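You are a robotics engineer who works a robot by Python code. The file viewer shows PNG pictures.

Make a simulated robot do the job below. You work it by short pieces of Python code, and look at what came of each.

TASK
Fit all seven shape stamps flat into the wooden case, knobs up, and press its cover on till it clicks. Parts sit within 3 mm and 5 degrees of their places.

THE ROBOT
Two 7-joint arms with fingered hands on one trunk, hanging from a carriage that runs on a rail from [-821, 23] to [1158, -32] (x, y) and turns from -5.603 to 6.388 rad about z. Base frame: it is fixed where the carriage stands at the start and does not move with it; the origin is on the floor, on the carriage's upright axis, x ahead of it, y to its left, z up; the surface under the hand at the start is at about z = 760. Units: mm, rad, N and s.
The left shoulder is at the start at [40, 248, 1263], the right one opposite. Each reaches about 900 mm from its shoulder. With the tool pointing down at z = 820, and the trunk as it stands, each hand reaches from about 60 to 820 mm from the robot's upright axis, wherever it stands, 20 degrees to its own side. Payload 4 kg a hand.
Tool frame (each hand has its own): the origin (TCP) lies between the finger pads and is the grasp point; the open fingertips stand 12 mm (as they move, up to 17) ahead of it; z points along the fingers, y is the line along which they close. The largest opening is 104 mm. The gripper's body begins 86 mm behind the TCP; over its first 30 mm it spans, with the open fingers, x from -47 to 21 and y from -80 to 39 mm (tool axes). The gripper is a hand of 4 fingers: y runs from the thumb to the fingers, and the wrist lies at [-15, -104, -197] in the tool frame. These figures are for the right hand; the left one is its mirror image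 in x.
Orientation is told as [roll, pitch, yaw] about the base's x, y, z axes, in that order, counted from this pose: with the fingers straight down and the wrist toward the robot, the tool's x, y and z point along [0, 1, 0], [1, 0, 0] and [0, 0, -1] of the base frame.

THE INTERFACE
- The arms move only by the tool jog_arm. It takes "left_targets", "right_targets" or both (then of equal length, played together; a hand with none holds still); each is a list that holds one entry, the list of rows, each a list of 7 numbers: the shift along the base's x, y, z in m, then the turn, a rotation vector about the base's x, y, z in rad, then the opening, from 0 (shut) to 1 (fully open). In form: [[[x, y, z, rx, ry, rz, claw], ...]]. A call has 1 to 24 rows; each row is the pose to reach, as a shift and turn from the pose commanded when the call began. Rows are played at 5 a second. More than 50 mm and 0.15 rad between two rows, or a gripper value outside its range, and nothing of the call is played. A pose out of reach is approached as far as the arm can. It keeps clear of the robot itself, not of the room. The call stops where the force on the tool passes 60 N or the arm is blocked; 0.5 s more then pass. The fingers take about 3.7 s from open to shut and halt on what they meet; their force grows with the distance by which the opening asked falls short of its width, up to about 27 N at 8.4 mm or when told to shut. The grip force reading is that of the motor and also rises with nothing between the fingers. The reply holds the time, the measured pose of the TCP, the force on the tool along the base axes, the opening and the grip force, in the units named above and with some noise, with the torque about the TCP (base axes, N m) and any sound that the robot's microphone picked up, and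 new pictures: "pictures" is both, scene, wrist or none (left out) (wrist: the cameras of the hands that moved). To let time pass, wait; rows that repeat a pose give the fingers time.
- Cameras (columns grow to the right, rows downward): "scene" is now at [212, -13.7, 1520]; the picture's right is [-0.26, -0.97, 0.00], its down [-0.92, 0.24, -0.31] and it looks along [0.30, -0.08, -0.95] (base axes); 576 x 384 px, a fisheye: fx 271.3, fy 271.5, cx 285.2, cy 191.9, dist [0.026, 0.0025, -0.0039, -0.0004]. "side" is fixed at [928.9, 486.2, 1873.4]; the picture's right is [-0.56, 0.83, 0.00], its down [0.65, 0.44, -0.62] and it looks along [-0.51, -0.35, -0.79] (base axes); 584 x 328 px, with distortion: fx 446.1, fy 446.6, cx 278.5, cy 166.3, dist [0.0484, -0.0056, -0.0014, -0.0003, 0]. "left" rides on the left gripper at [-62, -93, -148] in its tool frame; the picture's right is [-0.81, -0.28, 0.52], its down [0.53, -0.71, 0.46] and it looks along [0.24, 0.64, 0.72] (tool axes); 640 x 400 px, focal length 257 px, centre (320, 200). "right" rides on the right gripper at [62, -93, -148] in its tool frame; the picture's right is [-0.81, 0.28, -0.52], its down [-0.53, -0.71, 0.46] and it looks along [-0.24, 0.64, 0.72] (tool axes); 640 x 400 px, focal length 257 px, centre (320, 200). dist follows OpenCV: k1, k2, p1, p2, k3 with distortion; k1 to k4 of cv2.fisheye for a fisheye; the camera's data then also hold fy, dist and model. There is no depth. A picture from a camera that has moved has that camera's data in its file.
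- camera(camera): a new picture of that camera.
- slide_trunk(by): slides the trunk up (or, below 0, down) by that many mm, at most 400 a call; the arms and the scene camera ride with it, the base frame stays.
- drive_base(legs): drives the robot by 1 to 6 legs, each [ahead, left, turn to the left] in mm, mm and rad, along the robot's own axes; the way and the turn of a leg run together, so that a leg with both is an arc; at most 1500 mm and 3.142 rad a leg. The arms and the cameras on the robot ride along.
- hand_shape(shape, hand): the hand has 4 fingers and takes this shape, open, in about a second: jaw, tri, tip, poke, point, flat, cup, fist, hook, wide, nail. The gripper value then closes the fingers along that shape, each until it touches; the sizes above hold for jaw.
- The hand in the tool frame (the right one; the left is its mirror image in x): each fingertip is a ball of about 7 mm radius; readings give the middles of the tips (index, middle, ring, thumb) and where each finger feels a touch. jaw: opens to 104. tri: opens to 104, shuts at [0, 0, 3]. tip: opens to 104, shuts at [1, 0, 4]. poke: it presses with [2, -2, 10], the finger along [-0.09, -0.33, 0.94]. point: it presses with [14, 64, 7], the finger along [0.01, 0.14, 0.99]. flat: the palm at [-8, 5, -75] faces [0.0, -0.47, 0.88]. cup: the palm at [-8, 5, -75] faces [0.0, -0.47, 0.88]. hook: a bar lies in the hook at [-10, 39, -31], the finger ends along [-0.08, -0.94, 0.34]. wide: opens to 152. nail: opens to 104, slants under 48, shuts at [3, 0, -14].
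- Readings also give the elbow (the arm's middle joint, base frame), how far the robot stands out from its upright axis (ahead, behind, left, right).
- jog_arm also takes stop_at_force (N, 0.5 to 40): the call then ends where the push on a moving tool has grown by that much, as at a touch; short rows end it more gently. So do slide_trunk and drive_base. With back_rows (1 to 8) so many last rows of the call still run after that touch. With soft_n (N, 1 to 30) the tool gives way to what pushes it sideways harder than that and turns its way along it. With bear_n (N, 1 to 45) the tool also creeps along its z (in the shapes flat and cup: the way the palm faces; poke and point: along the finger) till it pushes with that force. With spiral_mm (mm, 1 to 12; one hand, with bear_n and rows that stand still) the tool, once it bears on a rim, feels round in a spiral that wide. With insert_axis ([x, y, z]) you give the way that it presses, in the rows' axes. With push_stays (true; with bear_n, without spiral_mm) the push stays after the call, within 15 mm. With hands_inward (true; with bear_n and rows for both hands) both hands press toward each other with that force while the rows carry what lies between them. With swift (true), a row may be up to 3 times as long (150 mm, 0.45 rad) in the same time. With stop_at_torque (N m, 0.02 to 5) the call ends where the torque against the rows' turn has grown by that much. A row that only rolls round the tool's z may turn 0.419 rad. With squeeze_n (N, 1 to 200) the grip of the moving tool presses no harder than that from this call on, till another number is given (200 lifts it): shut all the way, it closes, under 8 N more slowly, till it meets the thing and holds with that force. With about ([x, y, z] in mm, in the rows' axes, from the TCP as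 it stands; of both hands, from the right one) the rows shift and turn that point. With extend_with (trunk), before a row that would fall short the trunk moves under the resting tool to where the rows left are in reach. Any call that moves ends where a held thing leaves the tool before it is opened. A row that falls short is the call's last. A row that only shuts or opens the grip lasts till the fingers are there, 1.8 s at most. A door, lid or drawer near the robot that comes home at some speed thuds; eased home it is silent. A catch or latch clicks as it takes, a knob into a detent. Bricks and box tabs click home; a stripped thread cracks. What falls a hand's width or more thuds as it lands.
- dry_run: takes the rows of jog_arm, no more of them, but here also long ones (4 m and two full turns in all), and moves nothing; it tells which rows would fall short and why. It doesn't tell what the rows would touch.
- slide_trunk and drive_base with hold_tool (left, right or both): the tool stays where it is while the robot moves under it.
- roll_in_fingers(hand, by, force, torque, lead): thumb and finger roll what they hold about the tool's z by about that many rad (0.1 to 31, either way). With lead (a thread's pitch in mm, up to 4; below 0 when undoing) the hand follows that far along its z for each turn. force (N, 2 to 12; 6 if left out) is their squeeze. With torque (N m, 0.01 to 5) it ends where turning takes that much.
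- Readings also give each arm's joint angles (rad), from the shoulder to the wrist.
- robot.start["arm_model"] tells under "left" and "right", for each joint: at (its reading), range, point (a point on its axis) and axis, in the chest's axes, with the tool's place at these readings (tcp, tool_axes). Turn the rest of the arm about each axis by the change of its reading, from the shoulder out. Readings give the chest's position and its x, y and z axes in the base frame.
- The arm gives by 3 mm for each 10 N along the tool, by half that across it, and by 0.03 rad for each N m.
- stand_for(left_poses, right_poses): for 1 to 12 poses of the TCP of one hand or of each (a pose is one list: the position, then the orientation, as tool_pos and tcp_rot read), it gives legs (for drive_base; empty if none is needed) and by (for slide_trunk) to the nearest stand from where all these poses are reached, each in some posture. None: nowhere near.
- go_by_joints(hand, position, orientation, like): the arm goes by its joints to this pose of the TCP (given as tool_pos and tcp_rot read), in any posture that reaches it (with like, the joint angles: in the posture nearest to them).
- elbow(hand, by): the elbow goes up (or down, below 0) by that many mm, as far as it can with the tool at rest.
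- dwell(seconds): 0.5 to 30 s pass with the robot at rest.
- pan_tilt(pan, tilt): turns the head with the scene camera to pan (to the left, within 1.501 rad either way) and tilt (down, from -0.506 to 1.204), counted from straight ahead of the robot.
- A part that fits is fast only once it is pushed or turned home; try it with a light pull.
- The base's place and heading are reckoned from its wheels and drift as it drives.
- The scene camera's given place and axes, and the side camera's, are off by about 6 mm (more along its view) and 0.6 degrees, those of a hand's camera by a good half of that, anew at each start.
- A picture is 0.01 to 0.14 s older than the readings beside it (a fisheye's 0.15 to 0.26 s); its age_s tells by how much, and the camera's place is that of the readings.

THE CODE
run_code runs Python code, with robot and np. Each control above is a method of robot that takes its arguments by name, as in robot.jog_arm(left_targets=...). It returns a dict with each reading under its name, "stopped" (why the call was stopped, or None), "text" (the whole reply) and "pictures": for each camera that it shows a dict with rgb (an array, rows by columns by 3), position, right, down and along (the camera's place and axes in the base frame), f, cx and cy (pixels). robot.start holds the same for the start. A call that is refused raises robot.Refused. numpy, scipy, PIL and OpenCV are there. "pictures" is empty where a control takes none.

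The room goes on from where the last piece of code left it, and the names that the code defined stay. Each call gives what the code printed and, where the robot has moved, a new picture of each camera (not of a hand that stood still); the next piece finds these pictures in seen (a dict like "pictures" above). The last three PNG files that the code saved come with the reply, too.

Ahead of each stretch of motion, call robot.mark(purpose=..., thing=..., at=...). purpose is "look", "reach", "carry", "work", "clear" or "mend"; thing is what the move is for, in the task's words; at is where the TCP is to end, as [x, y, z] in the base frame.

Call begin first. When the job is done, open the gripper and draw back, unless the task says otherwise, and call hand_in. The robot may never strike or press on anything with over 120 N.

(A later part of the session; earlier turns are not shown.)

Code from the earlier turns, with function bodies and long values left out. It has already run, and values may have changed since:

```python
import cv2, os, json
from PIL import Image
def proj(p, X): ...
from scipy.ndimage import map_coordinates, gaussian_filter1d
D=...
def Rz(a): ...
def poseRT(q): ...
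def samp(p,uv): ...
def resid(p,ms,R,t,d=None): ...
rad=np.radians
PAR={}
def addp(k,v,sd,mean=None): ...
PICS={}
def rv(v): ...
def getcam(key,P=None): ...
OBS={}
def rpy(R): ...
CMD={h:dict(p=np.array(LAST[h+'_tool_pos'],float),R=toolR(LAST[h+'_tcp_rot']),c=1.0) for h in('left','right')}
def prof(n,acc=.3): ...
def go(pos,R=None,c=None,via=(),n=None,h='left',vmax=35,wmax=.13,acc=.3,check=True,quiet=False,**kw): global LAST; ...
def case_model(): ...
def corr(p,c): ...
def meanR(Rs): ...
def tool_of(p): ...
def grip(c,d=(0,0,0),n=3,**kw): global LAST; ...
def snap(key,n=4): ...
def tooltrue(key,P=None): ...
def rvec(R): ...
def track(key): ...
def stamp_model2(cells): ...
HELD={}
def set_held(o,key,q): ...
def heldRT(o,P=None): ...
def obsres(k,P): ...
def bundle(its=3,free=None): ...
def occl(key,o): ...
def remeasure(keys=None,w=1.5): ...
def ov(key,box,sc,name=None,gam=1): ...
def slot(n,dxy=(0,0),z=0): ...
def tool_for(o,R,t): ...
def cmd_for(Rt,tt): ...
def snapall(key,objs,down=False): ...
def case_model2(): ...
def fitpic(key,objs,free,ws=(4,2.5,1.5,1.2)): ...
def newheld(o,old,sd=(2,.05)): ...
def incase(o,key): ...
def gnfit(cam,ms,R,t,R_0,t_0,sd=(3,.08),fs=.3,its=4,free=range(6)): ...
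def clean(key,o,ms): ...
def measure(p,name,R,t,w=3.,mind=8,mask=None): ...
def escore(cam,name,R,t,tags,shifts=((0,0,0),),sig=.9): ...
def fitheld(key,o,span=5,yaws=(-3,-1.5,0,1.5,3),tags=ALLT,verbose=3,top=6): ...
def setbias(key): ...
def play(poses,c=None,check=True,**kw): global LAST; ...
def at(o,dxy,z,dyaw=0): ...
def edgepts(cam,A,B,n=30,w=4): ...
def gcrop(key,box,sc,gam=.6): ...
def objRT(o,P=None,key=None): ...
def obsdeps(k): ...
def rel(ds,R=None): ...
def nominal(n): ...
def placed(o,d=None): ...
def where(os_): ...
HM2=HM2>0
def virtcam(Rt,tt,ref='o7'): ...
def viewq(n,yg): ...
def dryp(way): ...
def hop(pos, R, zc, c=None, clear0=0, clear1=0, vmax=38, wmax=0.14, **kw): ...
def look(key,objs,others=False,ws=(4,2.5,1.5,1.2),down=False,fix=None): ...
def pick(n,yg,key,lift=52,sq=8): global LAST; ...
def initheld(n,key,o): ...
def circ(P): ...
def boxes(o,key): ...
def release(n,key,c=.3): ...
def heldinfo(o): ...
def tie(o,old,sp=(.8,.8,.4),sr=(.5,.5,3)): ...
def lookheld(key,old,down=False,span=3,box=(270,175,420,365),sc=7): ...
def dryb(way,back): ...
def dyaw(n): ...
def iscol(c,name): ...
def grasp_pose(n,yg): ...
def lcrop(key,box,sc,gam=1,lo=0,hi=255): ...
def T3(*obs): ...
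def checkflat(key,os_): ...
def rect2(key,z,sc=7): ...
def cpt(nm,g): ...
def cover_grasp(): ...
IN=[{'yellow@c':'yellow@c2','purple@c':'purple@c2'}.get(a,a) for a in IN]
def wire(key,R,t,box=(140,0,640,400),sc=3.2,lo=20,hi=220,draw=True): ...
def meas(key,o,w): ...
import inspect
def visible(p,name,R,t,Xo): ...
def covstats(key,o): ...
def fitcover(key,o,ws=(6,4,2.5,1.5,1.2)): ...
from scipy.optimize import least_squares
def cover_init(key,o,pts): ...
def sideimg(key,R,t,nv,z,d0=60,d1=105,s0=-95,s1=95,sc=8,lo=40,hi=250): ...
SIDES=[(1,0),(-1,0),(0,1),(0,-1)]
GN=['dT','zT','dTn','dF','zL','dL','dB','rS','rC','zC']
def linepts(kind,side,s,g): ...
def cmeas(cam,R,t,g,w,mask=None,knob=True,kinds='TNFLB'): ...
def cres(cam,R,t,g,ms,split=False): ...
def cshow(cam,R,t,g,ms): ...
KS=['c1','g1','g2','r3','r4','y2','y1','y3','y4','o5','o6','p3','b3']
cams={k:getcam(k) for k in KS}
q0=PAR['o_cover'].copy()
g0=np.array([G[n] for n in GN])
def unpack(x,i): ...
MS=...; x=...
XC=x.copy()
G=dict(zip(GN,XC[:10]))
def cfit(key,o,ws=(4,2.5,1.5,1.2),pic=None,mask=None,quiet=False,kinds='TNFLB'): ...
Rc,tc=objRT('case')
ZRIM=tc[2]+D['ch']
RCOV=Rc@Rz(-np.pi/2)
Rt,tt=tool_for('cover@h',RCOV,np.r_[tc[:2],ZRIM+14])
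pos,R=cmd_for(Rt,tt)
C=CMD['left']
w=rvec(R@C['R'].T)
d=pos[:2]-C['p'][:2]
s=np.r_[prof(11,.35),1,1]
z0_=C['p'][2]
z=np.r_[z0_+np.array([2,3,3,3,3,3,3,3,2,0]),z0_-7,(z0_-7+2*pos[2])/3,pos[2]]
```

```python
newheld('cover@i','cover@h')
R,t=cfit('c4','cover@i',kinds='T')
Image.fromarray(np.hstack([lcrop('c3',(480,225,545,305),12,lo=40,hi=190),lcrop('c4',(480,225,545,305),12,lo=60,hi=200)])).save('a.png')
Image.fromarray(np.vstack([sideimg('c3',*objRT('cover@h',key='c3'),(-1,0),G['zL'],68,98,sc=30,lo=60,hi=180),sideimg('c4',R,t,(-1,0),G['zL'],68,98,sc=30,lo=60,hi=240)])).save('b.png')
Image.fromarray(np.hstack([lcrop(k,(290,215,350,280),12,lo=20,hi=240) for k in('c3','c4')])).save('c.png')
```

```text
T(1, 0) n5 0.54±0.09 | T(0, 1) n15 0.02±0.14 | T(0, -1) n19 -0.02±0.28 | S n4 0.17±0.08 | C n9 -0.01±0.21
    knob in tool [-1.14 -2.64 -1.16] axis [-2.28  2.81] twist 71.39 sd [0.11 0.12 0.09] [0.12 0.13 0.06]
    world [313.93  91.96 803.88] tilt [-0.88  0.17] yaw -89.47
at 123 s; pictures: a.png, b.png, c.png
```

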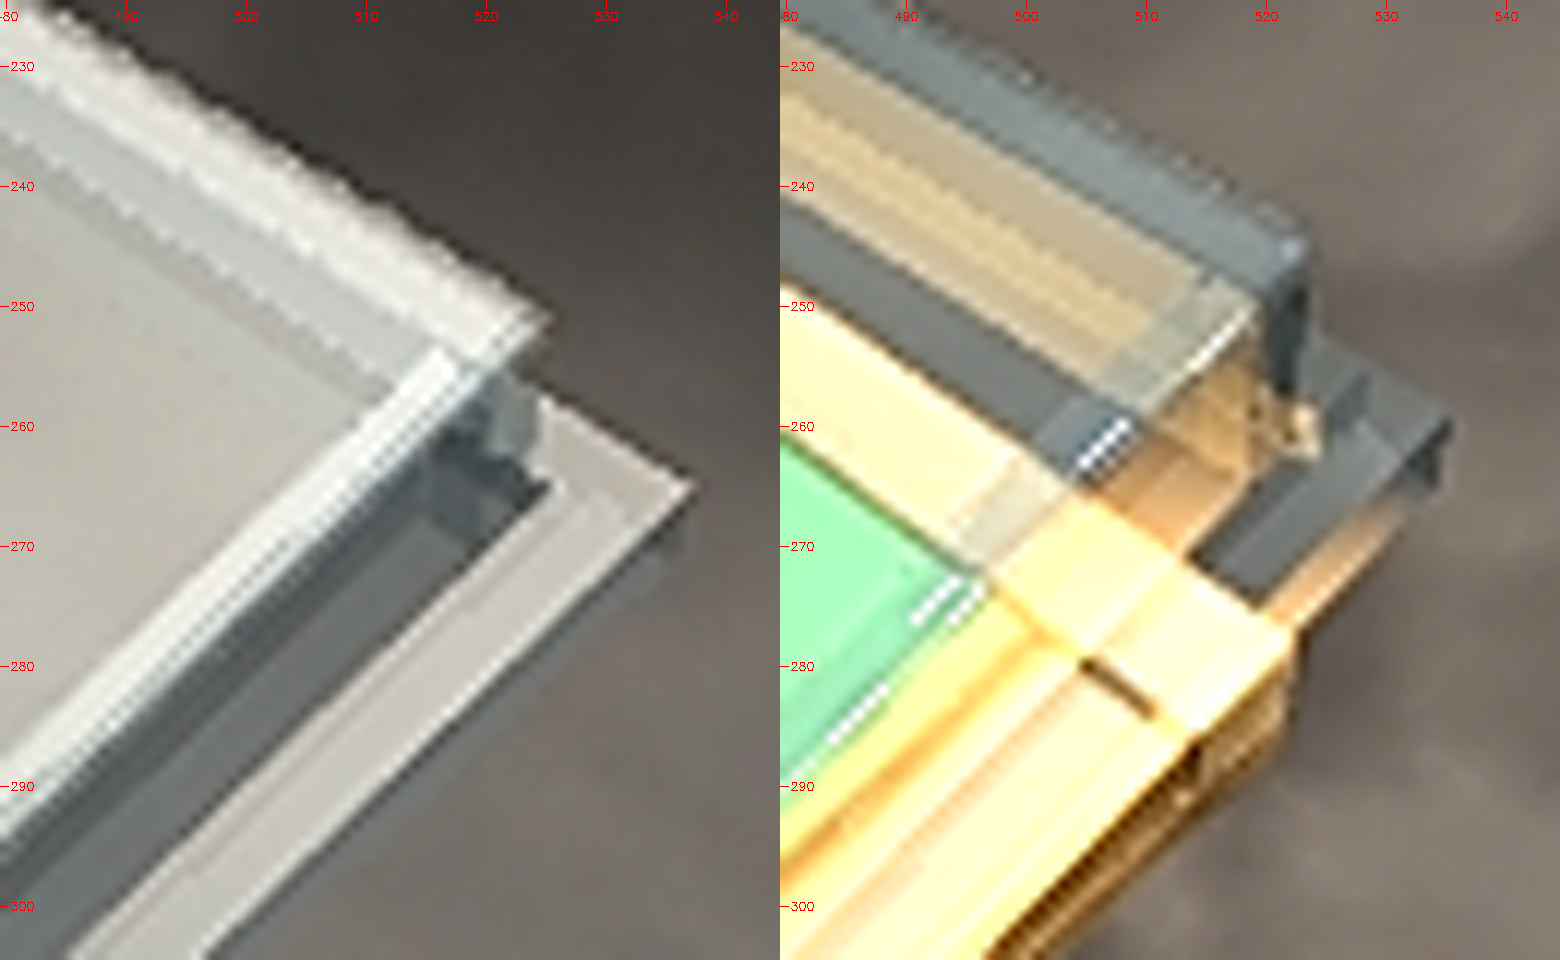

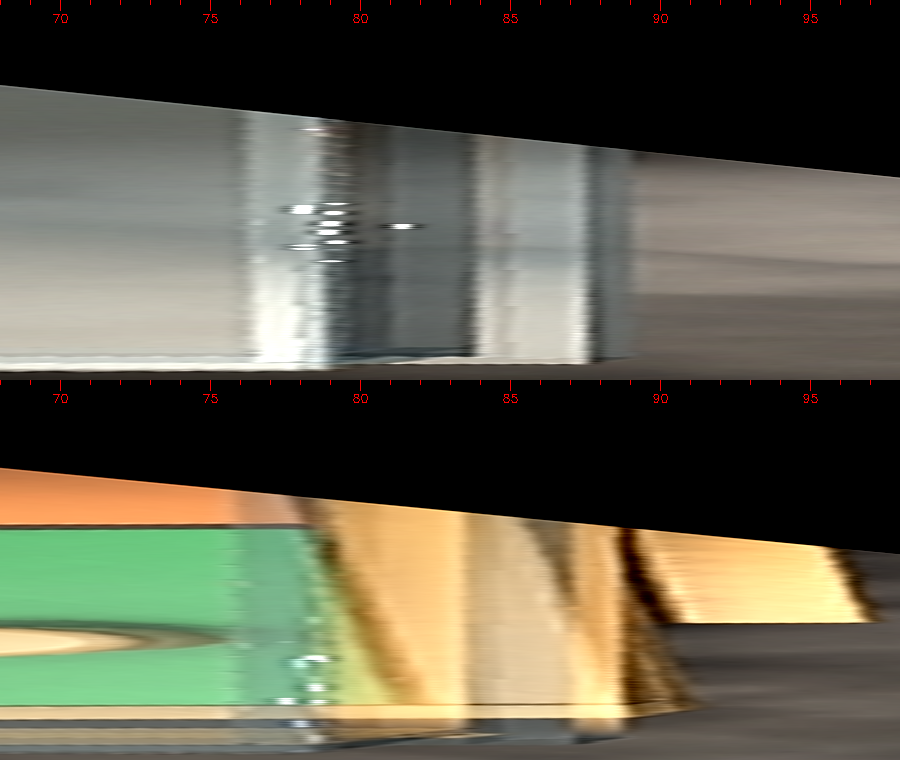

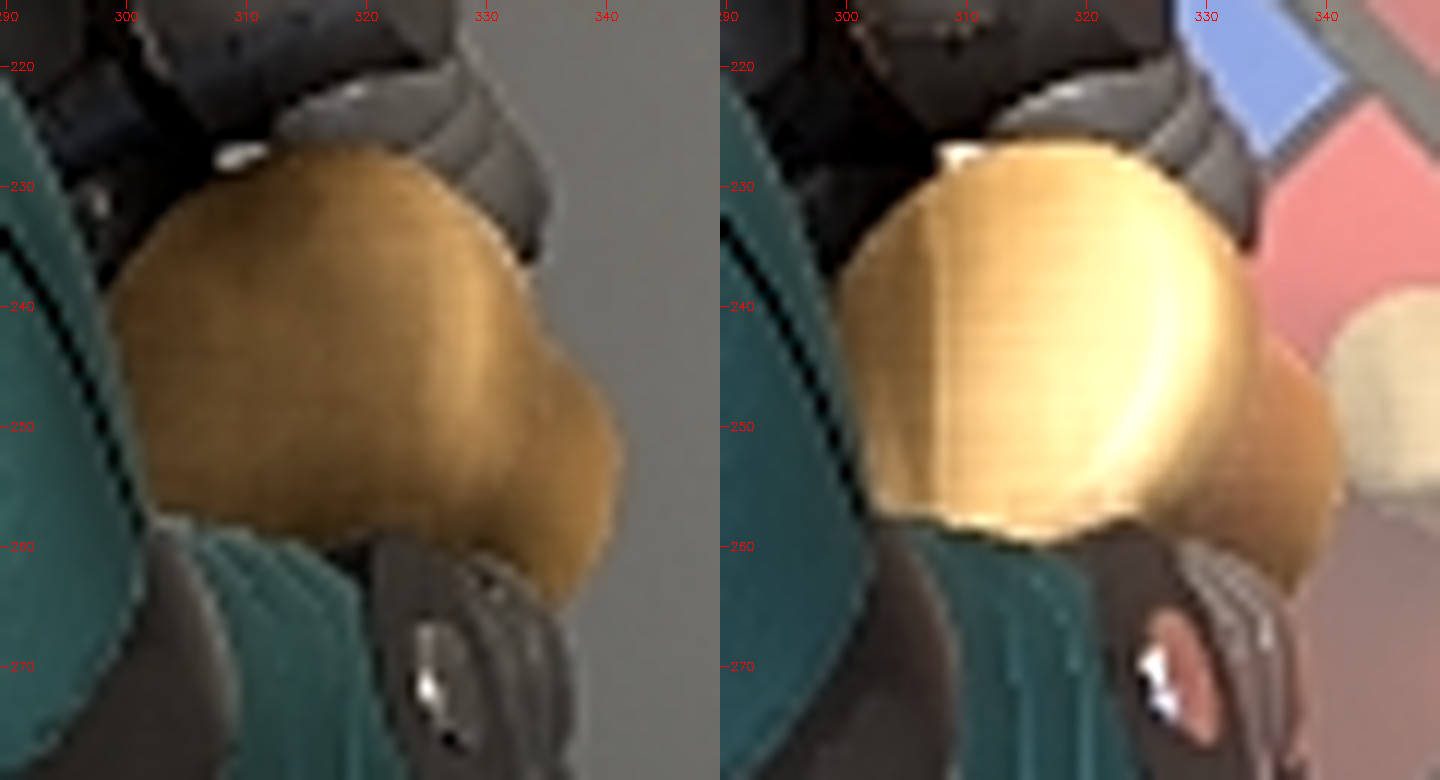

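```python
src=inspect.getsource(cmeas)
src=src.replace("jobs+=[('F',sd_,s,1),('L',sd_,s,-1)]","jobs+=[('F',sd_,np.r_[s,76],3),('L',sd_,np.r_[s,76],-3)] if CHROMA else [('F',sd_,s,1),('L',sd_,s,-1)]")
src=src.replace("if pol==2 else pol*dg.sum(1)/1.73)","if pol in(2,3) else (dg[:,0]-dg[:,2] if pol==-3 else pol*dg.sum(1)/1.73))")
exec(src); CHROMA=True
src=inspect.getsource(cfit).replace("kinds='TNFLB'","kinds='TFL',ksd=.15").replace("(tn+Rn@kc-k_0)/3","(tn+Rn@kc-k_0)/ksd"); exec(src)
fitpic('c4',['case']+[o for o in IN if 'c2' not in o],['n_c4'],ws=(3,2,1.5,1.2)); track('c4')
for o in ['case']+IN:
    if ('c4',o) in OBS:
        r_=resid(getcam('c4'),OBS['c4',o],*objRT(o)); print(o,len(r_),np.median(abs(r_)).round(2))
def covrel(key,o):
    Rc,tc=objRT('case'); R,t=objRT(o,key=key); Rr=Rc.T@R@Rz(np.pi/2)
    print('  cover vs case: xy',(Rc.T@(t-tc))[:2].round(2),'bottom over rim',round(t[2]-ZRIM,2),'tilt',np.degrees(Rr[:2,2]).round(2),'yaw',np.degrees(np.arctan2(Rr[1,0],Rr[0,0])).round(2))
for ksd in(3,.08,.15):
    newheld('cover@i','cover@h'); HELD['cover@i']=HELD['cover@i']@Rz(rad(1.9))
    cfit('c4','cover@i',ws=(2.5,1.5,1.2),ksd=ksd,pic='a.png'); covrel('c4','cover@i')
ov('c4',(200,120,560,400),4,'b.png');
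```

```text
c4 true [311.32  90.03 848.63] true-cmd [-1.5   1.14  0.1 ] [ 0.23  0.45 -0.03]
case 72 0.08
orange@c 10 0.03
green@c 20 0.21
pink@c 45 0.11
red@c 17 0.31
     T(1, 0) n5 0.67±0.09 | F(-1, 0) n14 0.20±0.15 | L(-1, 0) n13 -0.11±0.17 | T(0, 1) n15 -0.06±0.11 | T(0, -1) n19 -0.07±0.18 | S n5 0.01±0.10 | C n8 0.46±0.21
    knob in tool [-0.74 -2.18 -0.02] axis [-1.43  2.69] twist 71.45 sd [0.12 0.06 0.08] [0.12 0.13 0.04]
    world [311.26  92.27 802.56] tilt [0.04 0.07] yaw -89.52
  cover vs case: xy [-0.31  0.6 ] bottom over rim 13.69 tilt [0.04 0.07] yaw 2.07
     T(1, 0) n5 0.18±0.11 | F(-1, 0) n14 0.23±0.15 | L(-1, 0) n13 -0.09±0.17 | T(0, 1) n15 -0.10±0.11 | T(0, -1) n19 -0.27±0.21 | S n5 0.27±0.09 | C n8 0.25±0.31
    knob in tool [-0.61 -2.27 -0.32] axis [-1.19  2.56] twist 71.49 sd [0.07 0.04 0.06] [0.1  0.08 0.05]
    world [311.21  92.29 802.86] tilt [0.3  0.12] yaw -89.56
  cover vs case: xy [-0.36  0.61] bottom over rim 13.99 tilt [0.3  0.13] yaw 2.02
     T(1, 0) n5 0.22±0.11 | F(-1, 0) n14 0.21±0.16 | L(-1, 0) n13 -0.11±0.17 | T(0, 1) n15 -0.10±0.10 | T(0, -1) n19 -0.14±0.23 | S n5 0.23±0.11 | C n7 0.39±0.15
    knob in tool [-0.59 -2.3  -0.21] axis [-1.23  2.51] twist 71.48 sd [0.09 0.05 0.07] [0.1  0.1  0.05]
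    world [311.25  92.26 802.74] tilt [0.28 0.19] yaw -89.54
  cover vs case: xy [-0.31  0.58] bottom over rim 13.87 tilt [0.28 0.2 ] yaw 2.04
at 123 s; pictures: a.png, b.png
```

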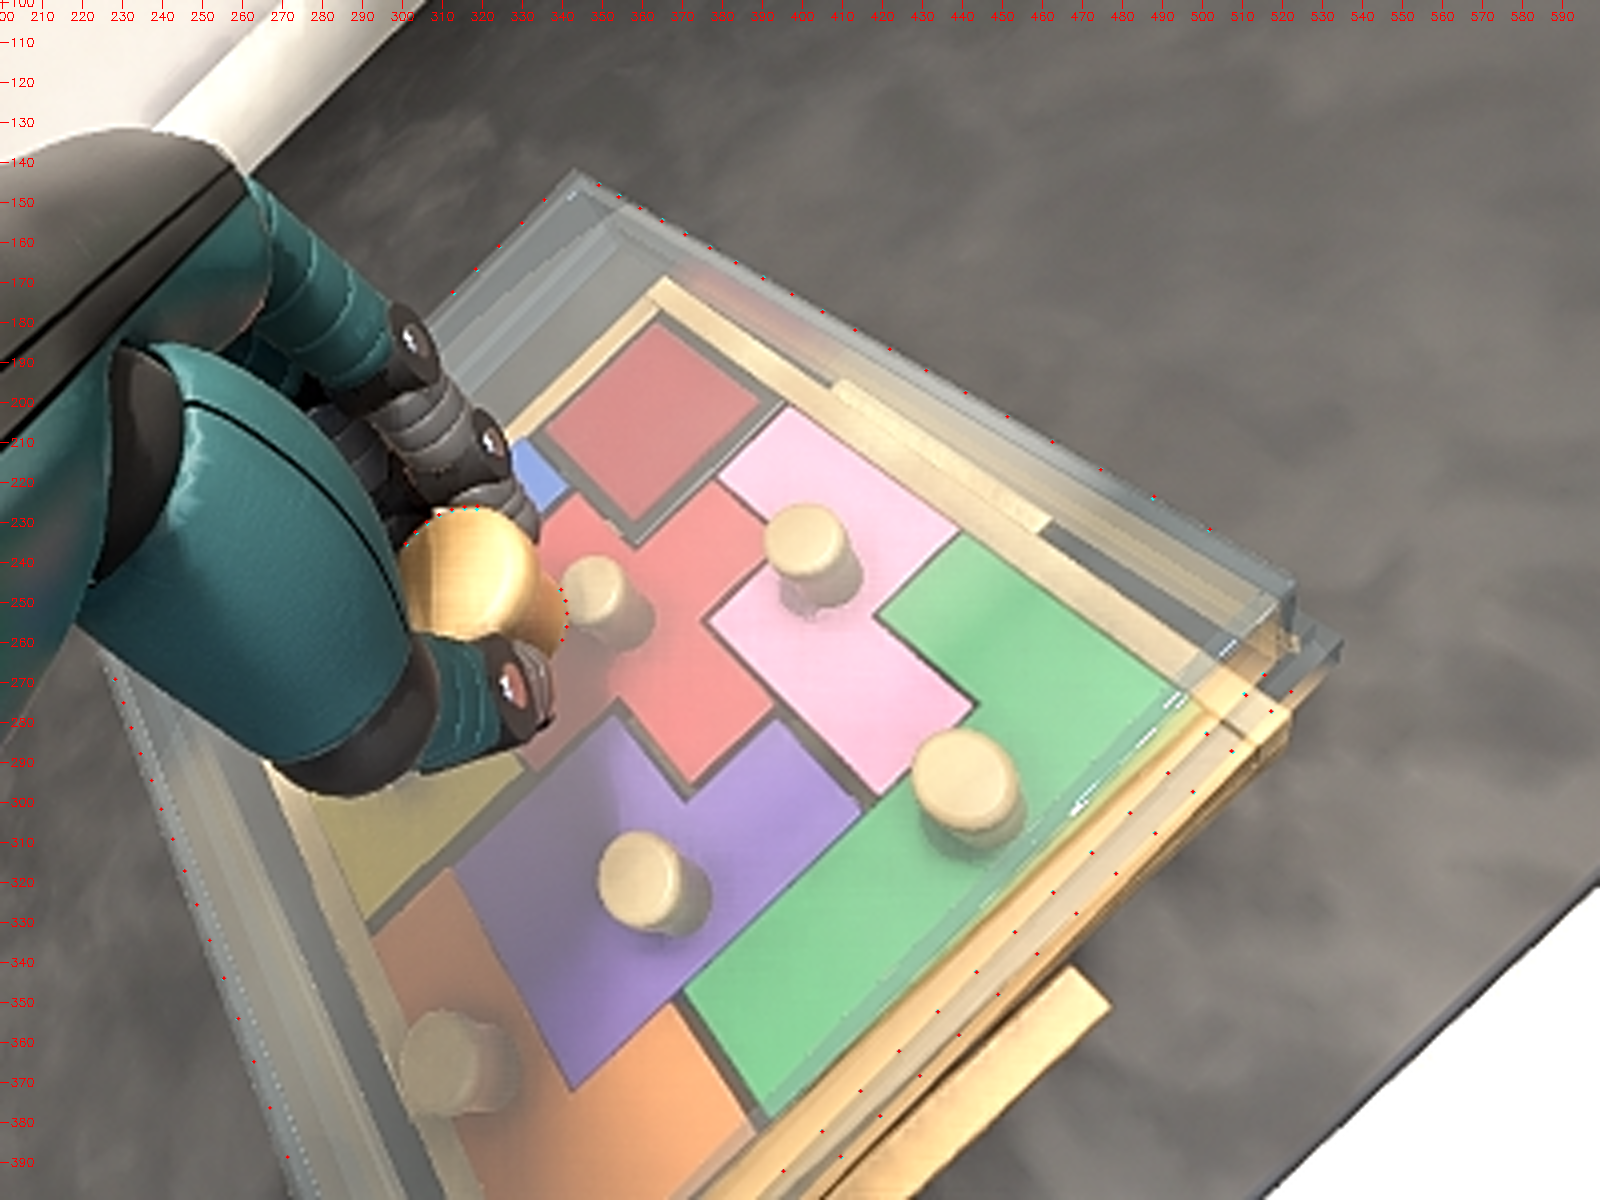

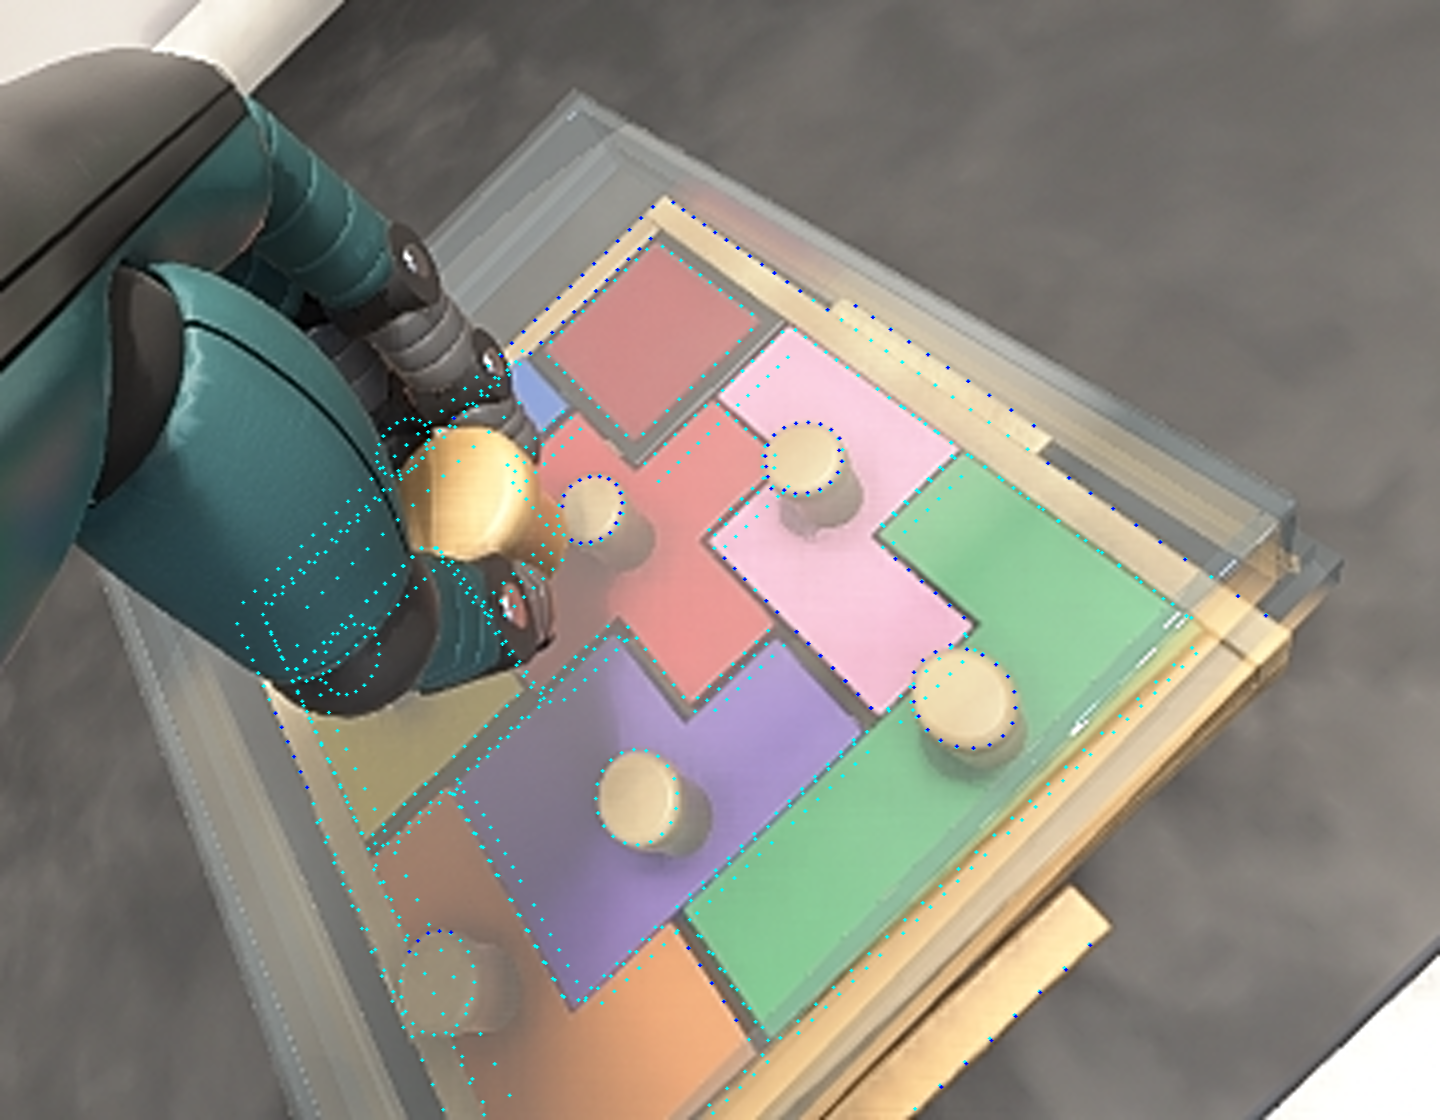

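```python
setbias('c4')
Rt,tt=tool_for('cover@i',RCOV,np.r_[tc[:2],ZRIM+3]); pos,R=cmd_for(Rt,tt); print(pos-CMD['left']['p'],np.degrees(rvec(R@CMD['left']['R'].T)))
r=go(pos,R,0,n=4)
def covlook(key,o,old,ksd=.15,ws=(2.5,1.5,1.2),pic='a.png'):
    snap(key); PICS[key].update(objs=['case']+list(IN),down=False)
    fitpic(key,['case']+[o_ for o_ in IN if 'c2' not in o_],['n_'+key],ws=(3,2,1.5,1.2)); track(key)
    print('  ',[(o_,len(OBS[key,o_]['idx']),float(np.median(abs(resid(getcam(key),OBS[key,o_],*objRT(o_)))).round(2))) for o_ in ['case']+IN if (key,o_) in OBS])
    newheld(o,old); cfit(key,o,ws=ws,ksd=ksd,pic=pic); covrel(key,o)
covlook('c5','cover@j','cover@i')
```

```text
[ -0.01330608  -0.73318699 -10.8774673 ] [ 0.19837209 -0.29444736 -2.0382665 ]
time_s: 124.6 | tool_pos: [310.9, 87.5, 838.1] | tcp_rot: [-0.02, -0.041, -1.923] | wrist_force: [0.3, -0.6, -1.6] | wrist_torque: [0.04, 0.01, -0.05] | opening: 13.2 | gripper_force: 14.7 | shape: tri | fingertips: [[-9.6, 10.8, 4.4], [9.0, 9.8, 4.0], [25.1, -4.3, -66.1], [0.3, -17.7, 3.1]] | touch: [[-6.8, 9.3, -0.3], [6.8, 8.0, 2.5], -, [-0.9, -14.9, -1.5]] | joint angles: [0.773, 0.532, -1.023, 1.417, 1.571, -1.332, -1.311] | elbow: [85.5, 399.2, 1066.4] | left joints allow a turn about the tool's z of: [2.094, -3.142] | stands out: [597.0, 94.0, 473.0, 383.0] | stops so far: 1
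  rows 4 err [-1.91 -0.65  0.45] [ 0.34  0.31 -0.16] stopped None
   c5 true [310.33  89.13 838.27] true-cmd [-2.48  0.98  0.62] [ 0.33  0.21 -0.2 ]
   [('case', 63, 0.11), ('orange@c', 6, 0.03), ('green@c', 20, 0.2), ('pink@c', 34, 0.17), ('red@c', 14, 0.33)]
     T(1, 0) n6 0.06±0.09 | F(-1, 0) n11 0.43±0.31 | L(-1, 0) n13 -0.13±0.14 | T(0, 1) n15 0.02±0.59 | T(0, -1) n19 0.06±0.28 | S n5 0.08±0.09 | C n7 0.22±0.23
    knob in tool [-0.84 -2.27 -0.55] axis [-1.57  2.6 ] twist 72.68 sd [0.08 0.05 0.08] [0.1  0.09 0.05]
    world [310.81  91.62 792.75] tilt [-0.58 -0.08] yaw -92.96
  cover vs case: xy [-0.74 -0.06] bottom over rim 3.88 tilt [-0.58 -0.09] yaw -1.37
at 125 s; pictures: scene, left, side, a.png
```

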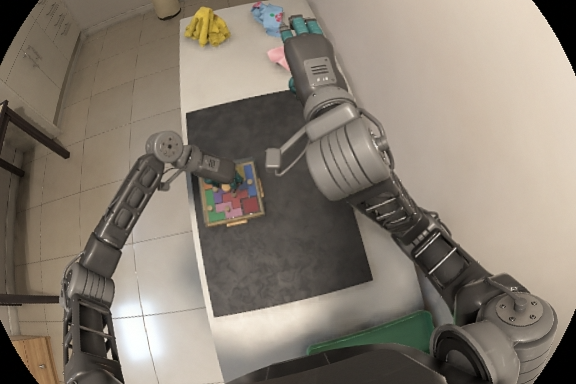

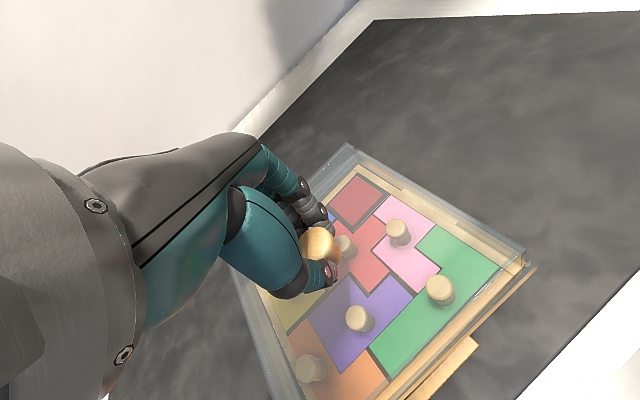

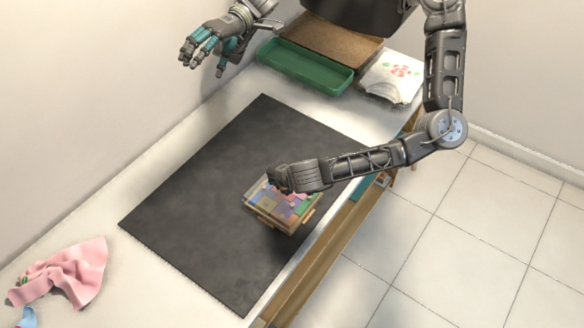

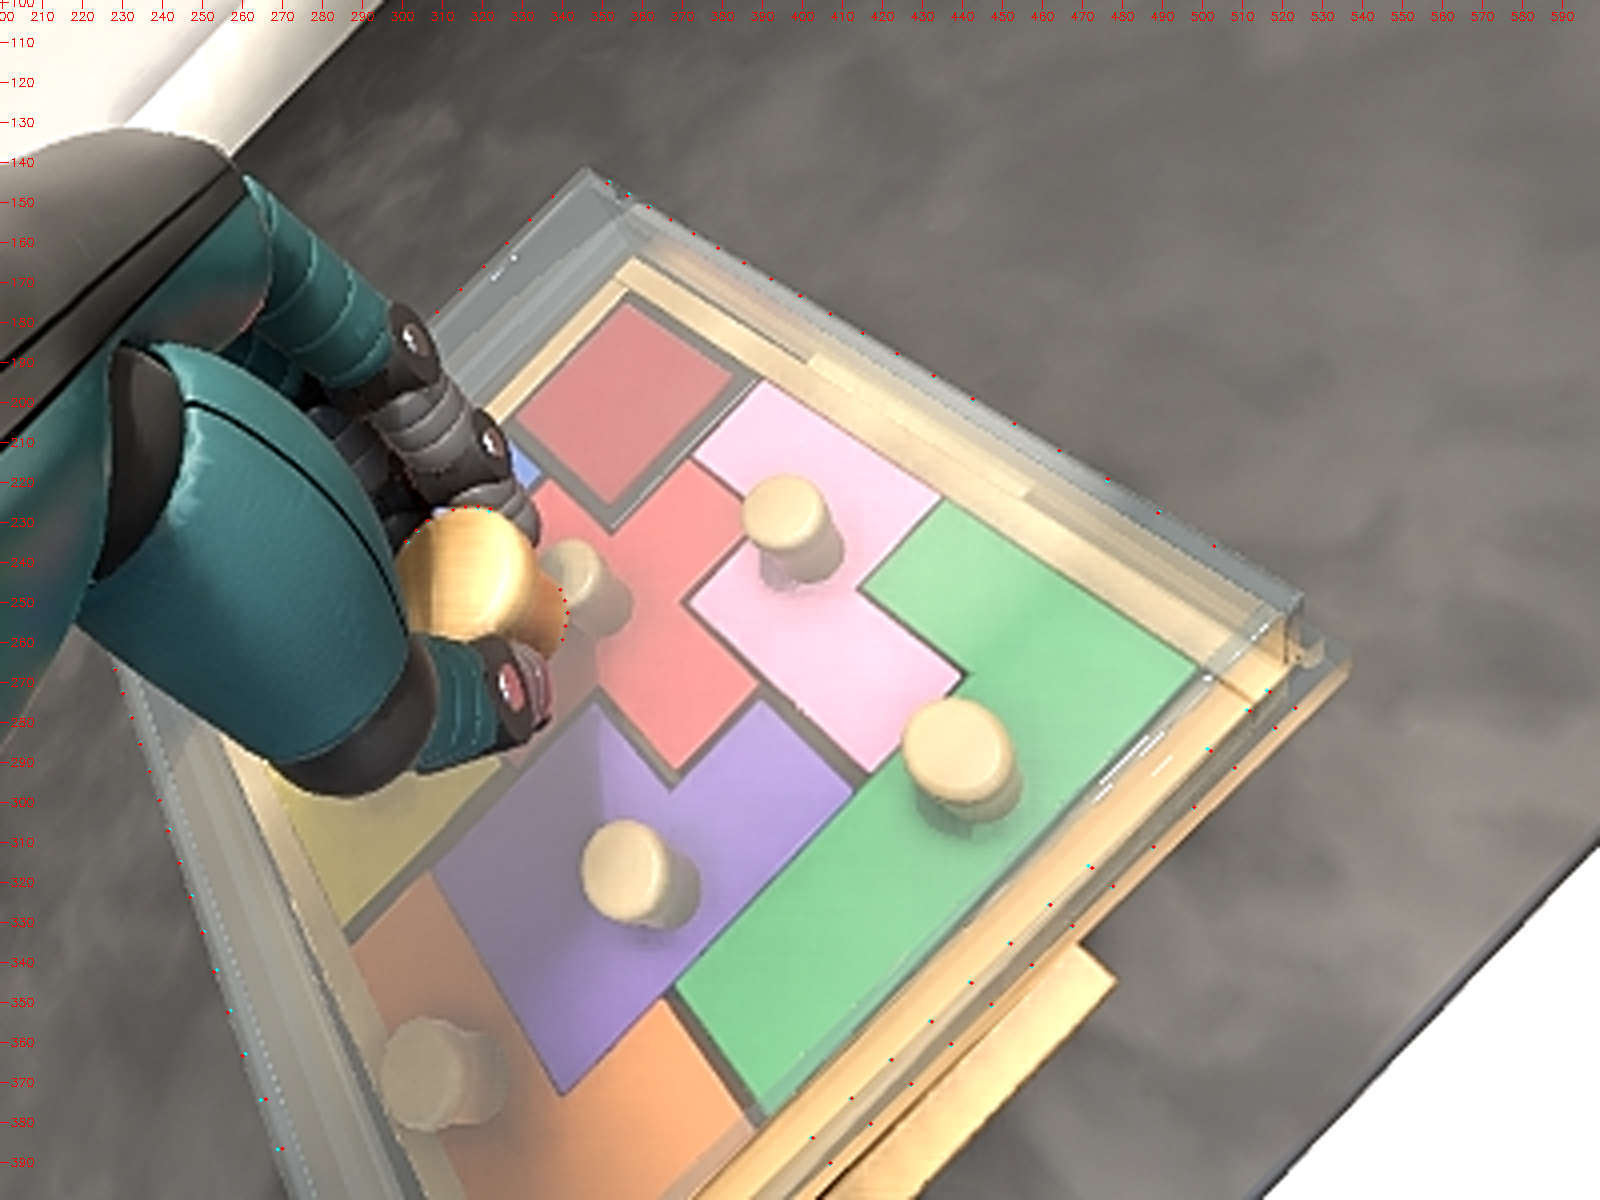

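```python
newheld('cover@j','cover@j'); cfit('c5','cover@j',ws=(2,1.5,1.2),ksd=.1); covrel('c5','cover@j')
ps=[robot.camera(camera='left') for i in range(4)]; print([(p.get('time_s'),p['pictures']['left'].get('age_s')) for p in ps])
covlook('c6','cover@k','cover@j')
Image.fromarray(np.vstack([sideimg(k,*objRT(o,key=k),(-1,0),G['zL'],68,98,sc=30,lo=60,hi=240) for k,o in(('c5','cover@j'),('c6','cover@k'))])).save('b.png')
Image.fromarray(np.hstack([lcrop(k,(480,225,545,305),8,lo=60,hi=220) for k in('c4','c5','c6')])).save('c.png')
```

```text
T(1, 0) n6 0.12±0.10 | F(-1, 0) n12 0.42±0.35 | L(-1, 0) n13 -0.17±0.14 | T(0, 1) n15 0.26±0.39 | T(0, -1) n19 0.02±0.27 | S n5 0.06±0.11 | C n7 0.09±0.23
    knob in tool [-0.89 -2.25 -0.69] axis [-1.6   2.72] twist 72.66 sd [0.07 0.05 0.07] [0.1  0.08 0.05]
    world [310.82  91.71 792.89] tilt [-0.66 -0.17] yaw -92.94
  cover vs case: xy [-0.73  0.02] bottom over rim 4.02 tilt [-0.65 -0.19] yaw -1.36
[(None, 0.034), (None, 0.034), (None, 0.034), (None, 0.034)]
   c6 true [310.34  89.12 838.28] true-cmd [-2.46  0.97  0.62] [ 0.34  0.22 -0.2 ]
   [('case', 62, 0.11), ('green@c', 20, 0.21), ('pink@c', 37, 0.1), ('red@c', 14, 0.34)]
     T(1, 0) n6 0.13±0.11 | F(-1, 0) n13 0.23±0.34 | L(-1, 0) n13 -0.18±0.13 | T(0, 1) n15 0.14±0.34 | T(0, -1) n19 -0.01±0.27 | S n5 0.12±0.10 | C n8 -0.00±0.23
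    knob in tool [-0.92 -2.23 -0.81] axis [-1.63  2.79] twist 72.67 sd [0.08 0.05 0.07] [0.1  0.09 0.05]
    world [310.84  91.75 793.02] tilt [-0.7  -0.24] yaw -92.95
  cover vs case: xy [-0.71  0.06] bottom over rim 4.15 tilt [-0.69 -0.26] yaw -1.37
at 125 s; pictures: a.png, b.png, c.png
```

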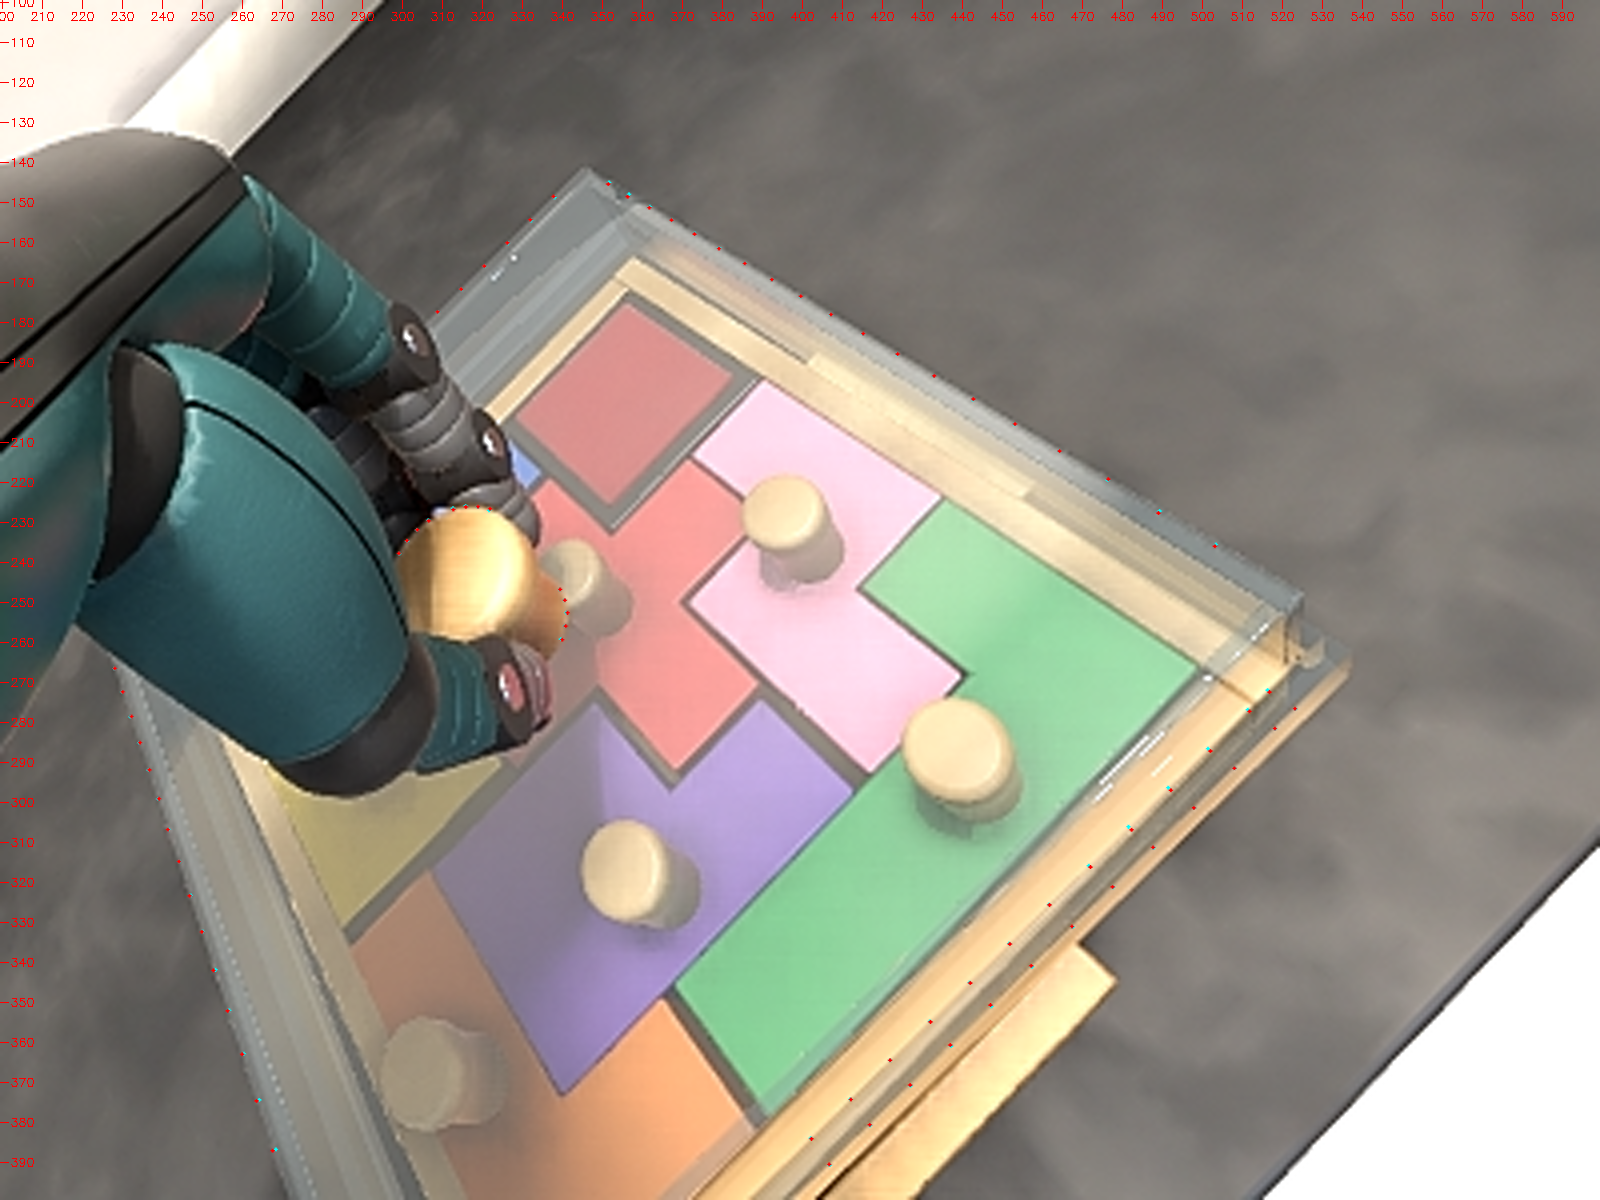

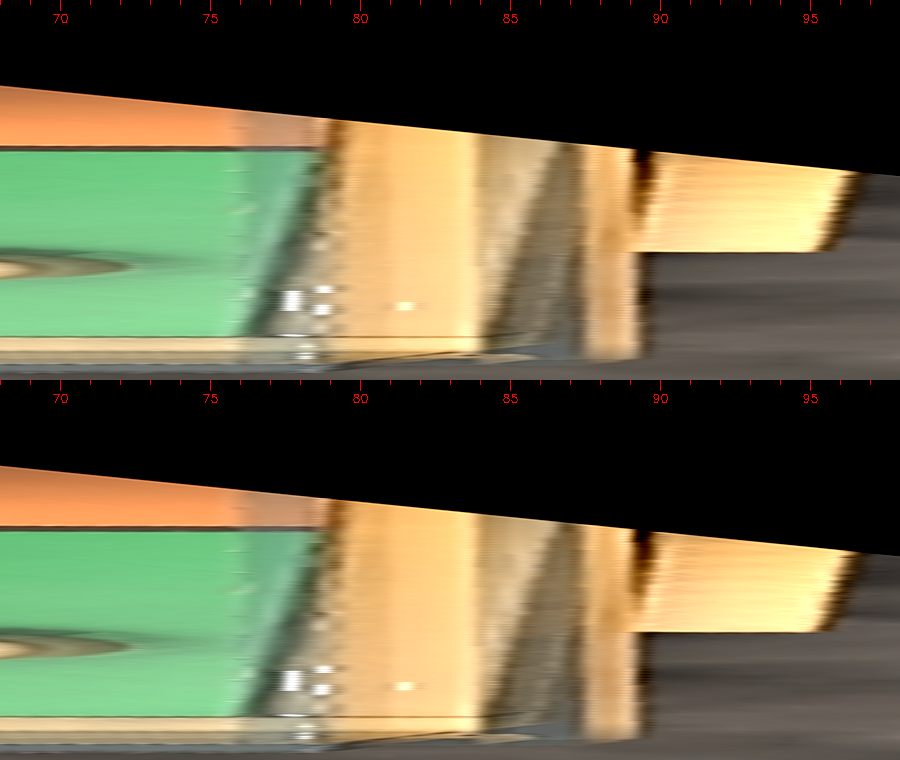

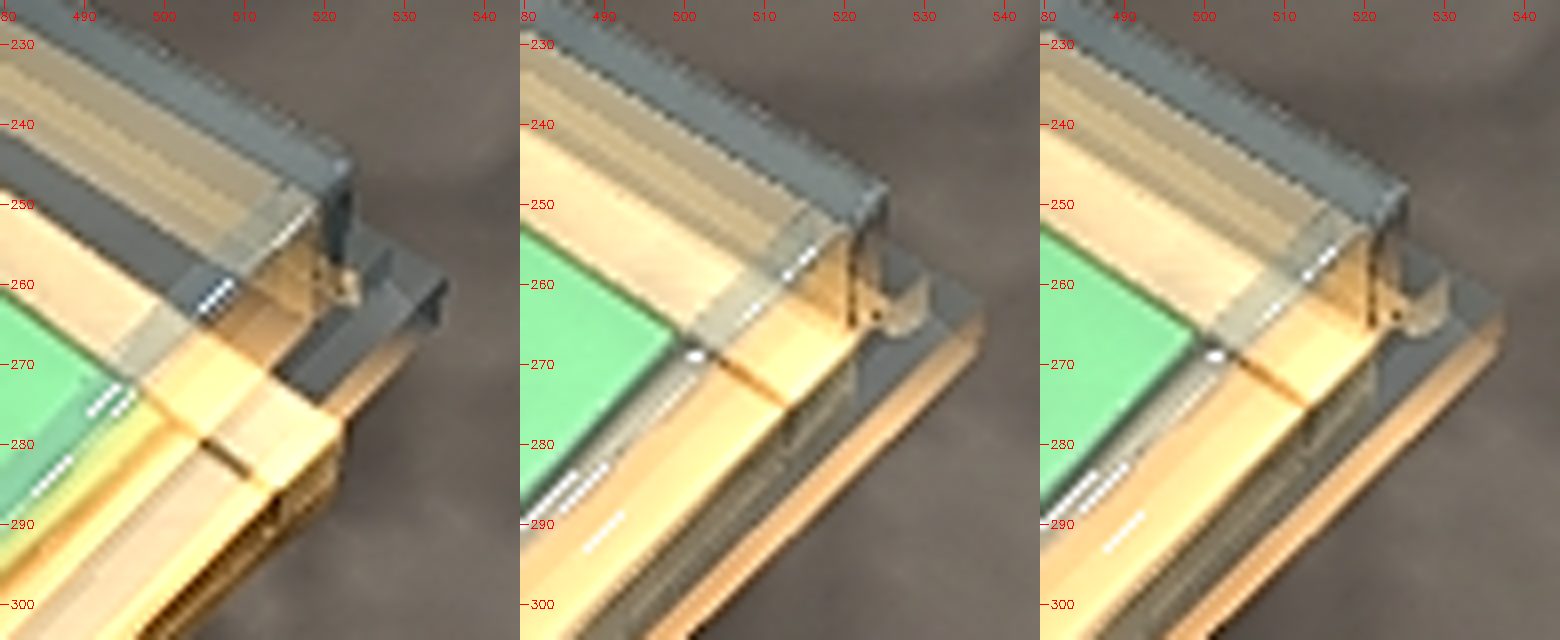

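```python
newheld('cover@k','cover@h'); HELD['cover@k']=HELD['cover@k']@Rz(rad(.6)); cfit('c6','cover@k',ws=(1.5,1.2),ksd=.07); covrel('c6','cover@k')
setbias('c6')
Rt,tt=tool_for('cover@k',RCOV,np.r_[tc[:2],ZRIM+1.5]); pos,R=cmd_for(Rt,tt); print(pos-CMD['left']['p'],np.degrees(rvec(R@CMD['left']['R'].T)))
r=go(pos,R,0,n=5)
def covlook(key,o,tw=.6,ksd=.07,ws=(2.5,1.5,1.2),pic='a.png'):
    snap(key); PICS[key].update(objs=['case']+list(IN),down=False)
    fitpic(key,['case']+[o_ for o_ in IN if 'c2' not in o_],['n_'+key],ws=(3,2,1.5,1.2)); track(key)
    print('  ',[(o_,len(OBS[key,o_]['idx']),float(np.median(abs(resid(getcam(key),OBS[key,o_],*objRT(o_)))).round(2))) for o_ in ['case']+IN if (key,o_) in OBS])
    newheld(o,'cover@h'); HELD[o]=HELD[o]@Rz(rad(tw)); cfit(key,o,ws=ws,ksd=ksd,pic=pic); covrel(key,o)
covlook('c7','cover@l')
Image.fromarray(np.vstack([sideimg(k,*objRT(o,key=k),(-1,0),G['zL'],68,98,sc=30,lo=60,hi=240) for k,o in(('c7','cover@l'),)])).save('b.png')
```

```text
T(1, 0) n6 0.11±0.09 | F(-1, 0) n13 0.36±0.32 | L(-1, 0) n13 -0.05±0.10 | T(0, 1) n15 0.27±0.51 | T(0, -1) n19 0.17±0.33 | S n5 0.22±0.07 | C n7 0.18±0.26
    knob in tool [-0.7  -2.24 -0.53] axis [-1.5   2.65] twist 72.73 sd [0.06 0.04 0.06] [0.09 0.08 0.04]
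    world [310.9   91.6  792.73] tilt [-0.53 -0.15] yaw -93.01
  cover vs case: xy [-0.65 -0.08] bottom over rim 3.86 tilt [-0.53 -0.17] yaw -1.42
[ 1.13191717  0.18289348 -2.35229799] [-0.16477744  0.53557656  1.41824303]
time_s: 125.9 | tool_pos: [313.5, 88.3, 834.2] | tcp_rot: [-0.026, -0.048, -1.9] | wrist_force: [0.1, 0.3, -1.3] | wrist_torque: [-0.01, -0.01, 0.01] | opening: 13.2 | gripper_force: 14.7 | shape: tri | fingertips: [[-9.6, 10.8, 4.4], [9.0, 9.8, 4.0], [25.1, -4.3, -66.1], [0.3, -17.7, 3.1]] | touch: [[-7.5, 8.7, -0.1], [5.9, 7.0, 1.5], -, [0.0, -14.7, -1.8]] | joint angles: [0.768, 0.529, -1.018, 1.405, 1.571, -1.323, -1.3] | elbow: [85.2, 395.6, 1061.7] | left joints allow a turn about the tool's z of: [2.094, -3.142] | stands out: [598.0, 94.0, 472.0, 383.0] | stops so far: 1
  rows 5 err [-0.44 -0.04 -1.1 ] [ 0.24  0.24 -0.28] stopped None
   c7 true [312.3   89.14 835.15] true-cmd [-1.64  0.81 -0.15] [ 0.36  0.29 -0.27]
   [('case', 64, 0.13), ('orange@c', 7, 0.05), ('green@c', 23, 0.21), ('pink@c', 40, 0.08), ('red@c', 12, 0.56)]
     T(1, 0) n6 0.05±0.09 | F(-1, 0) n13 0.45±0.13 | L(-1, 0) n13 -0.10±0.05 | T(0, 1) n15 0.20±0.57 | T(0, -1) n19 0.24±0.26 | S n5 0.25±0.05 | C n7 0.15±0.26
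    knob in tool [-0.7  -2.21 -0.49] axis [-1.6   2.57] twist 72.67 sd [0.06 0.04 0.06] [0.09 0.08 0.04]
    world [312.38  91.41 789.56] tilt [-0.    0.08] yaw -91.6
  cover vs case: xy [ 0.83 -0.23] bottom over rim 0.69 tilt [-0.    0.08] yaw -0.01
at 126 s; pictures: scene, left, side, a.png, b.png
```

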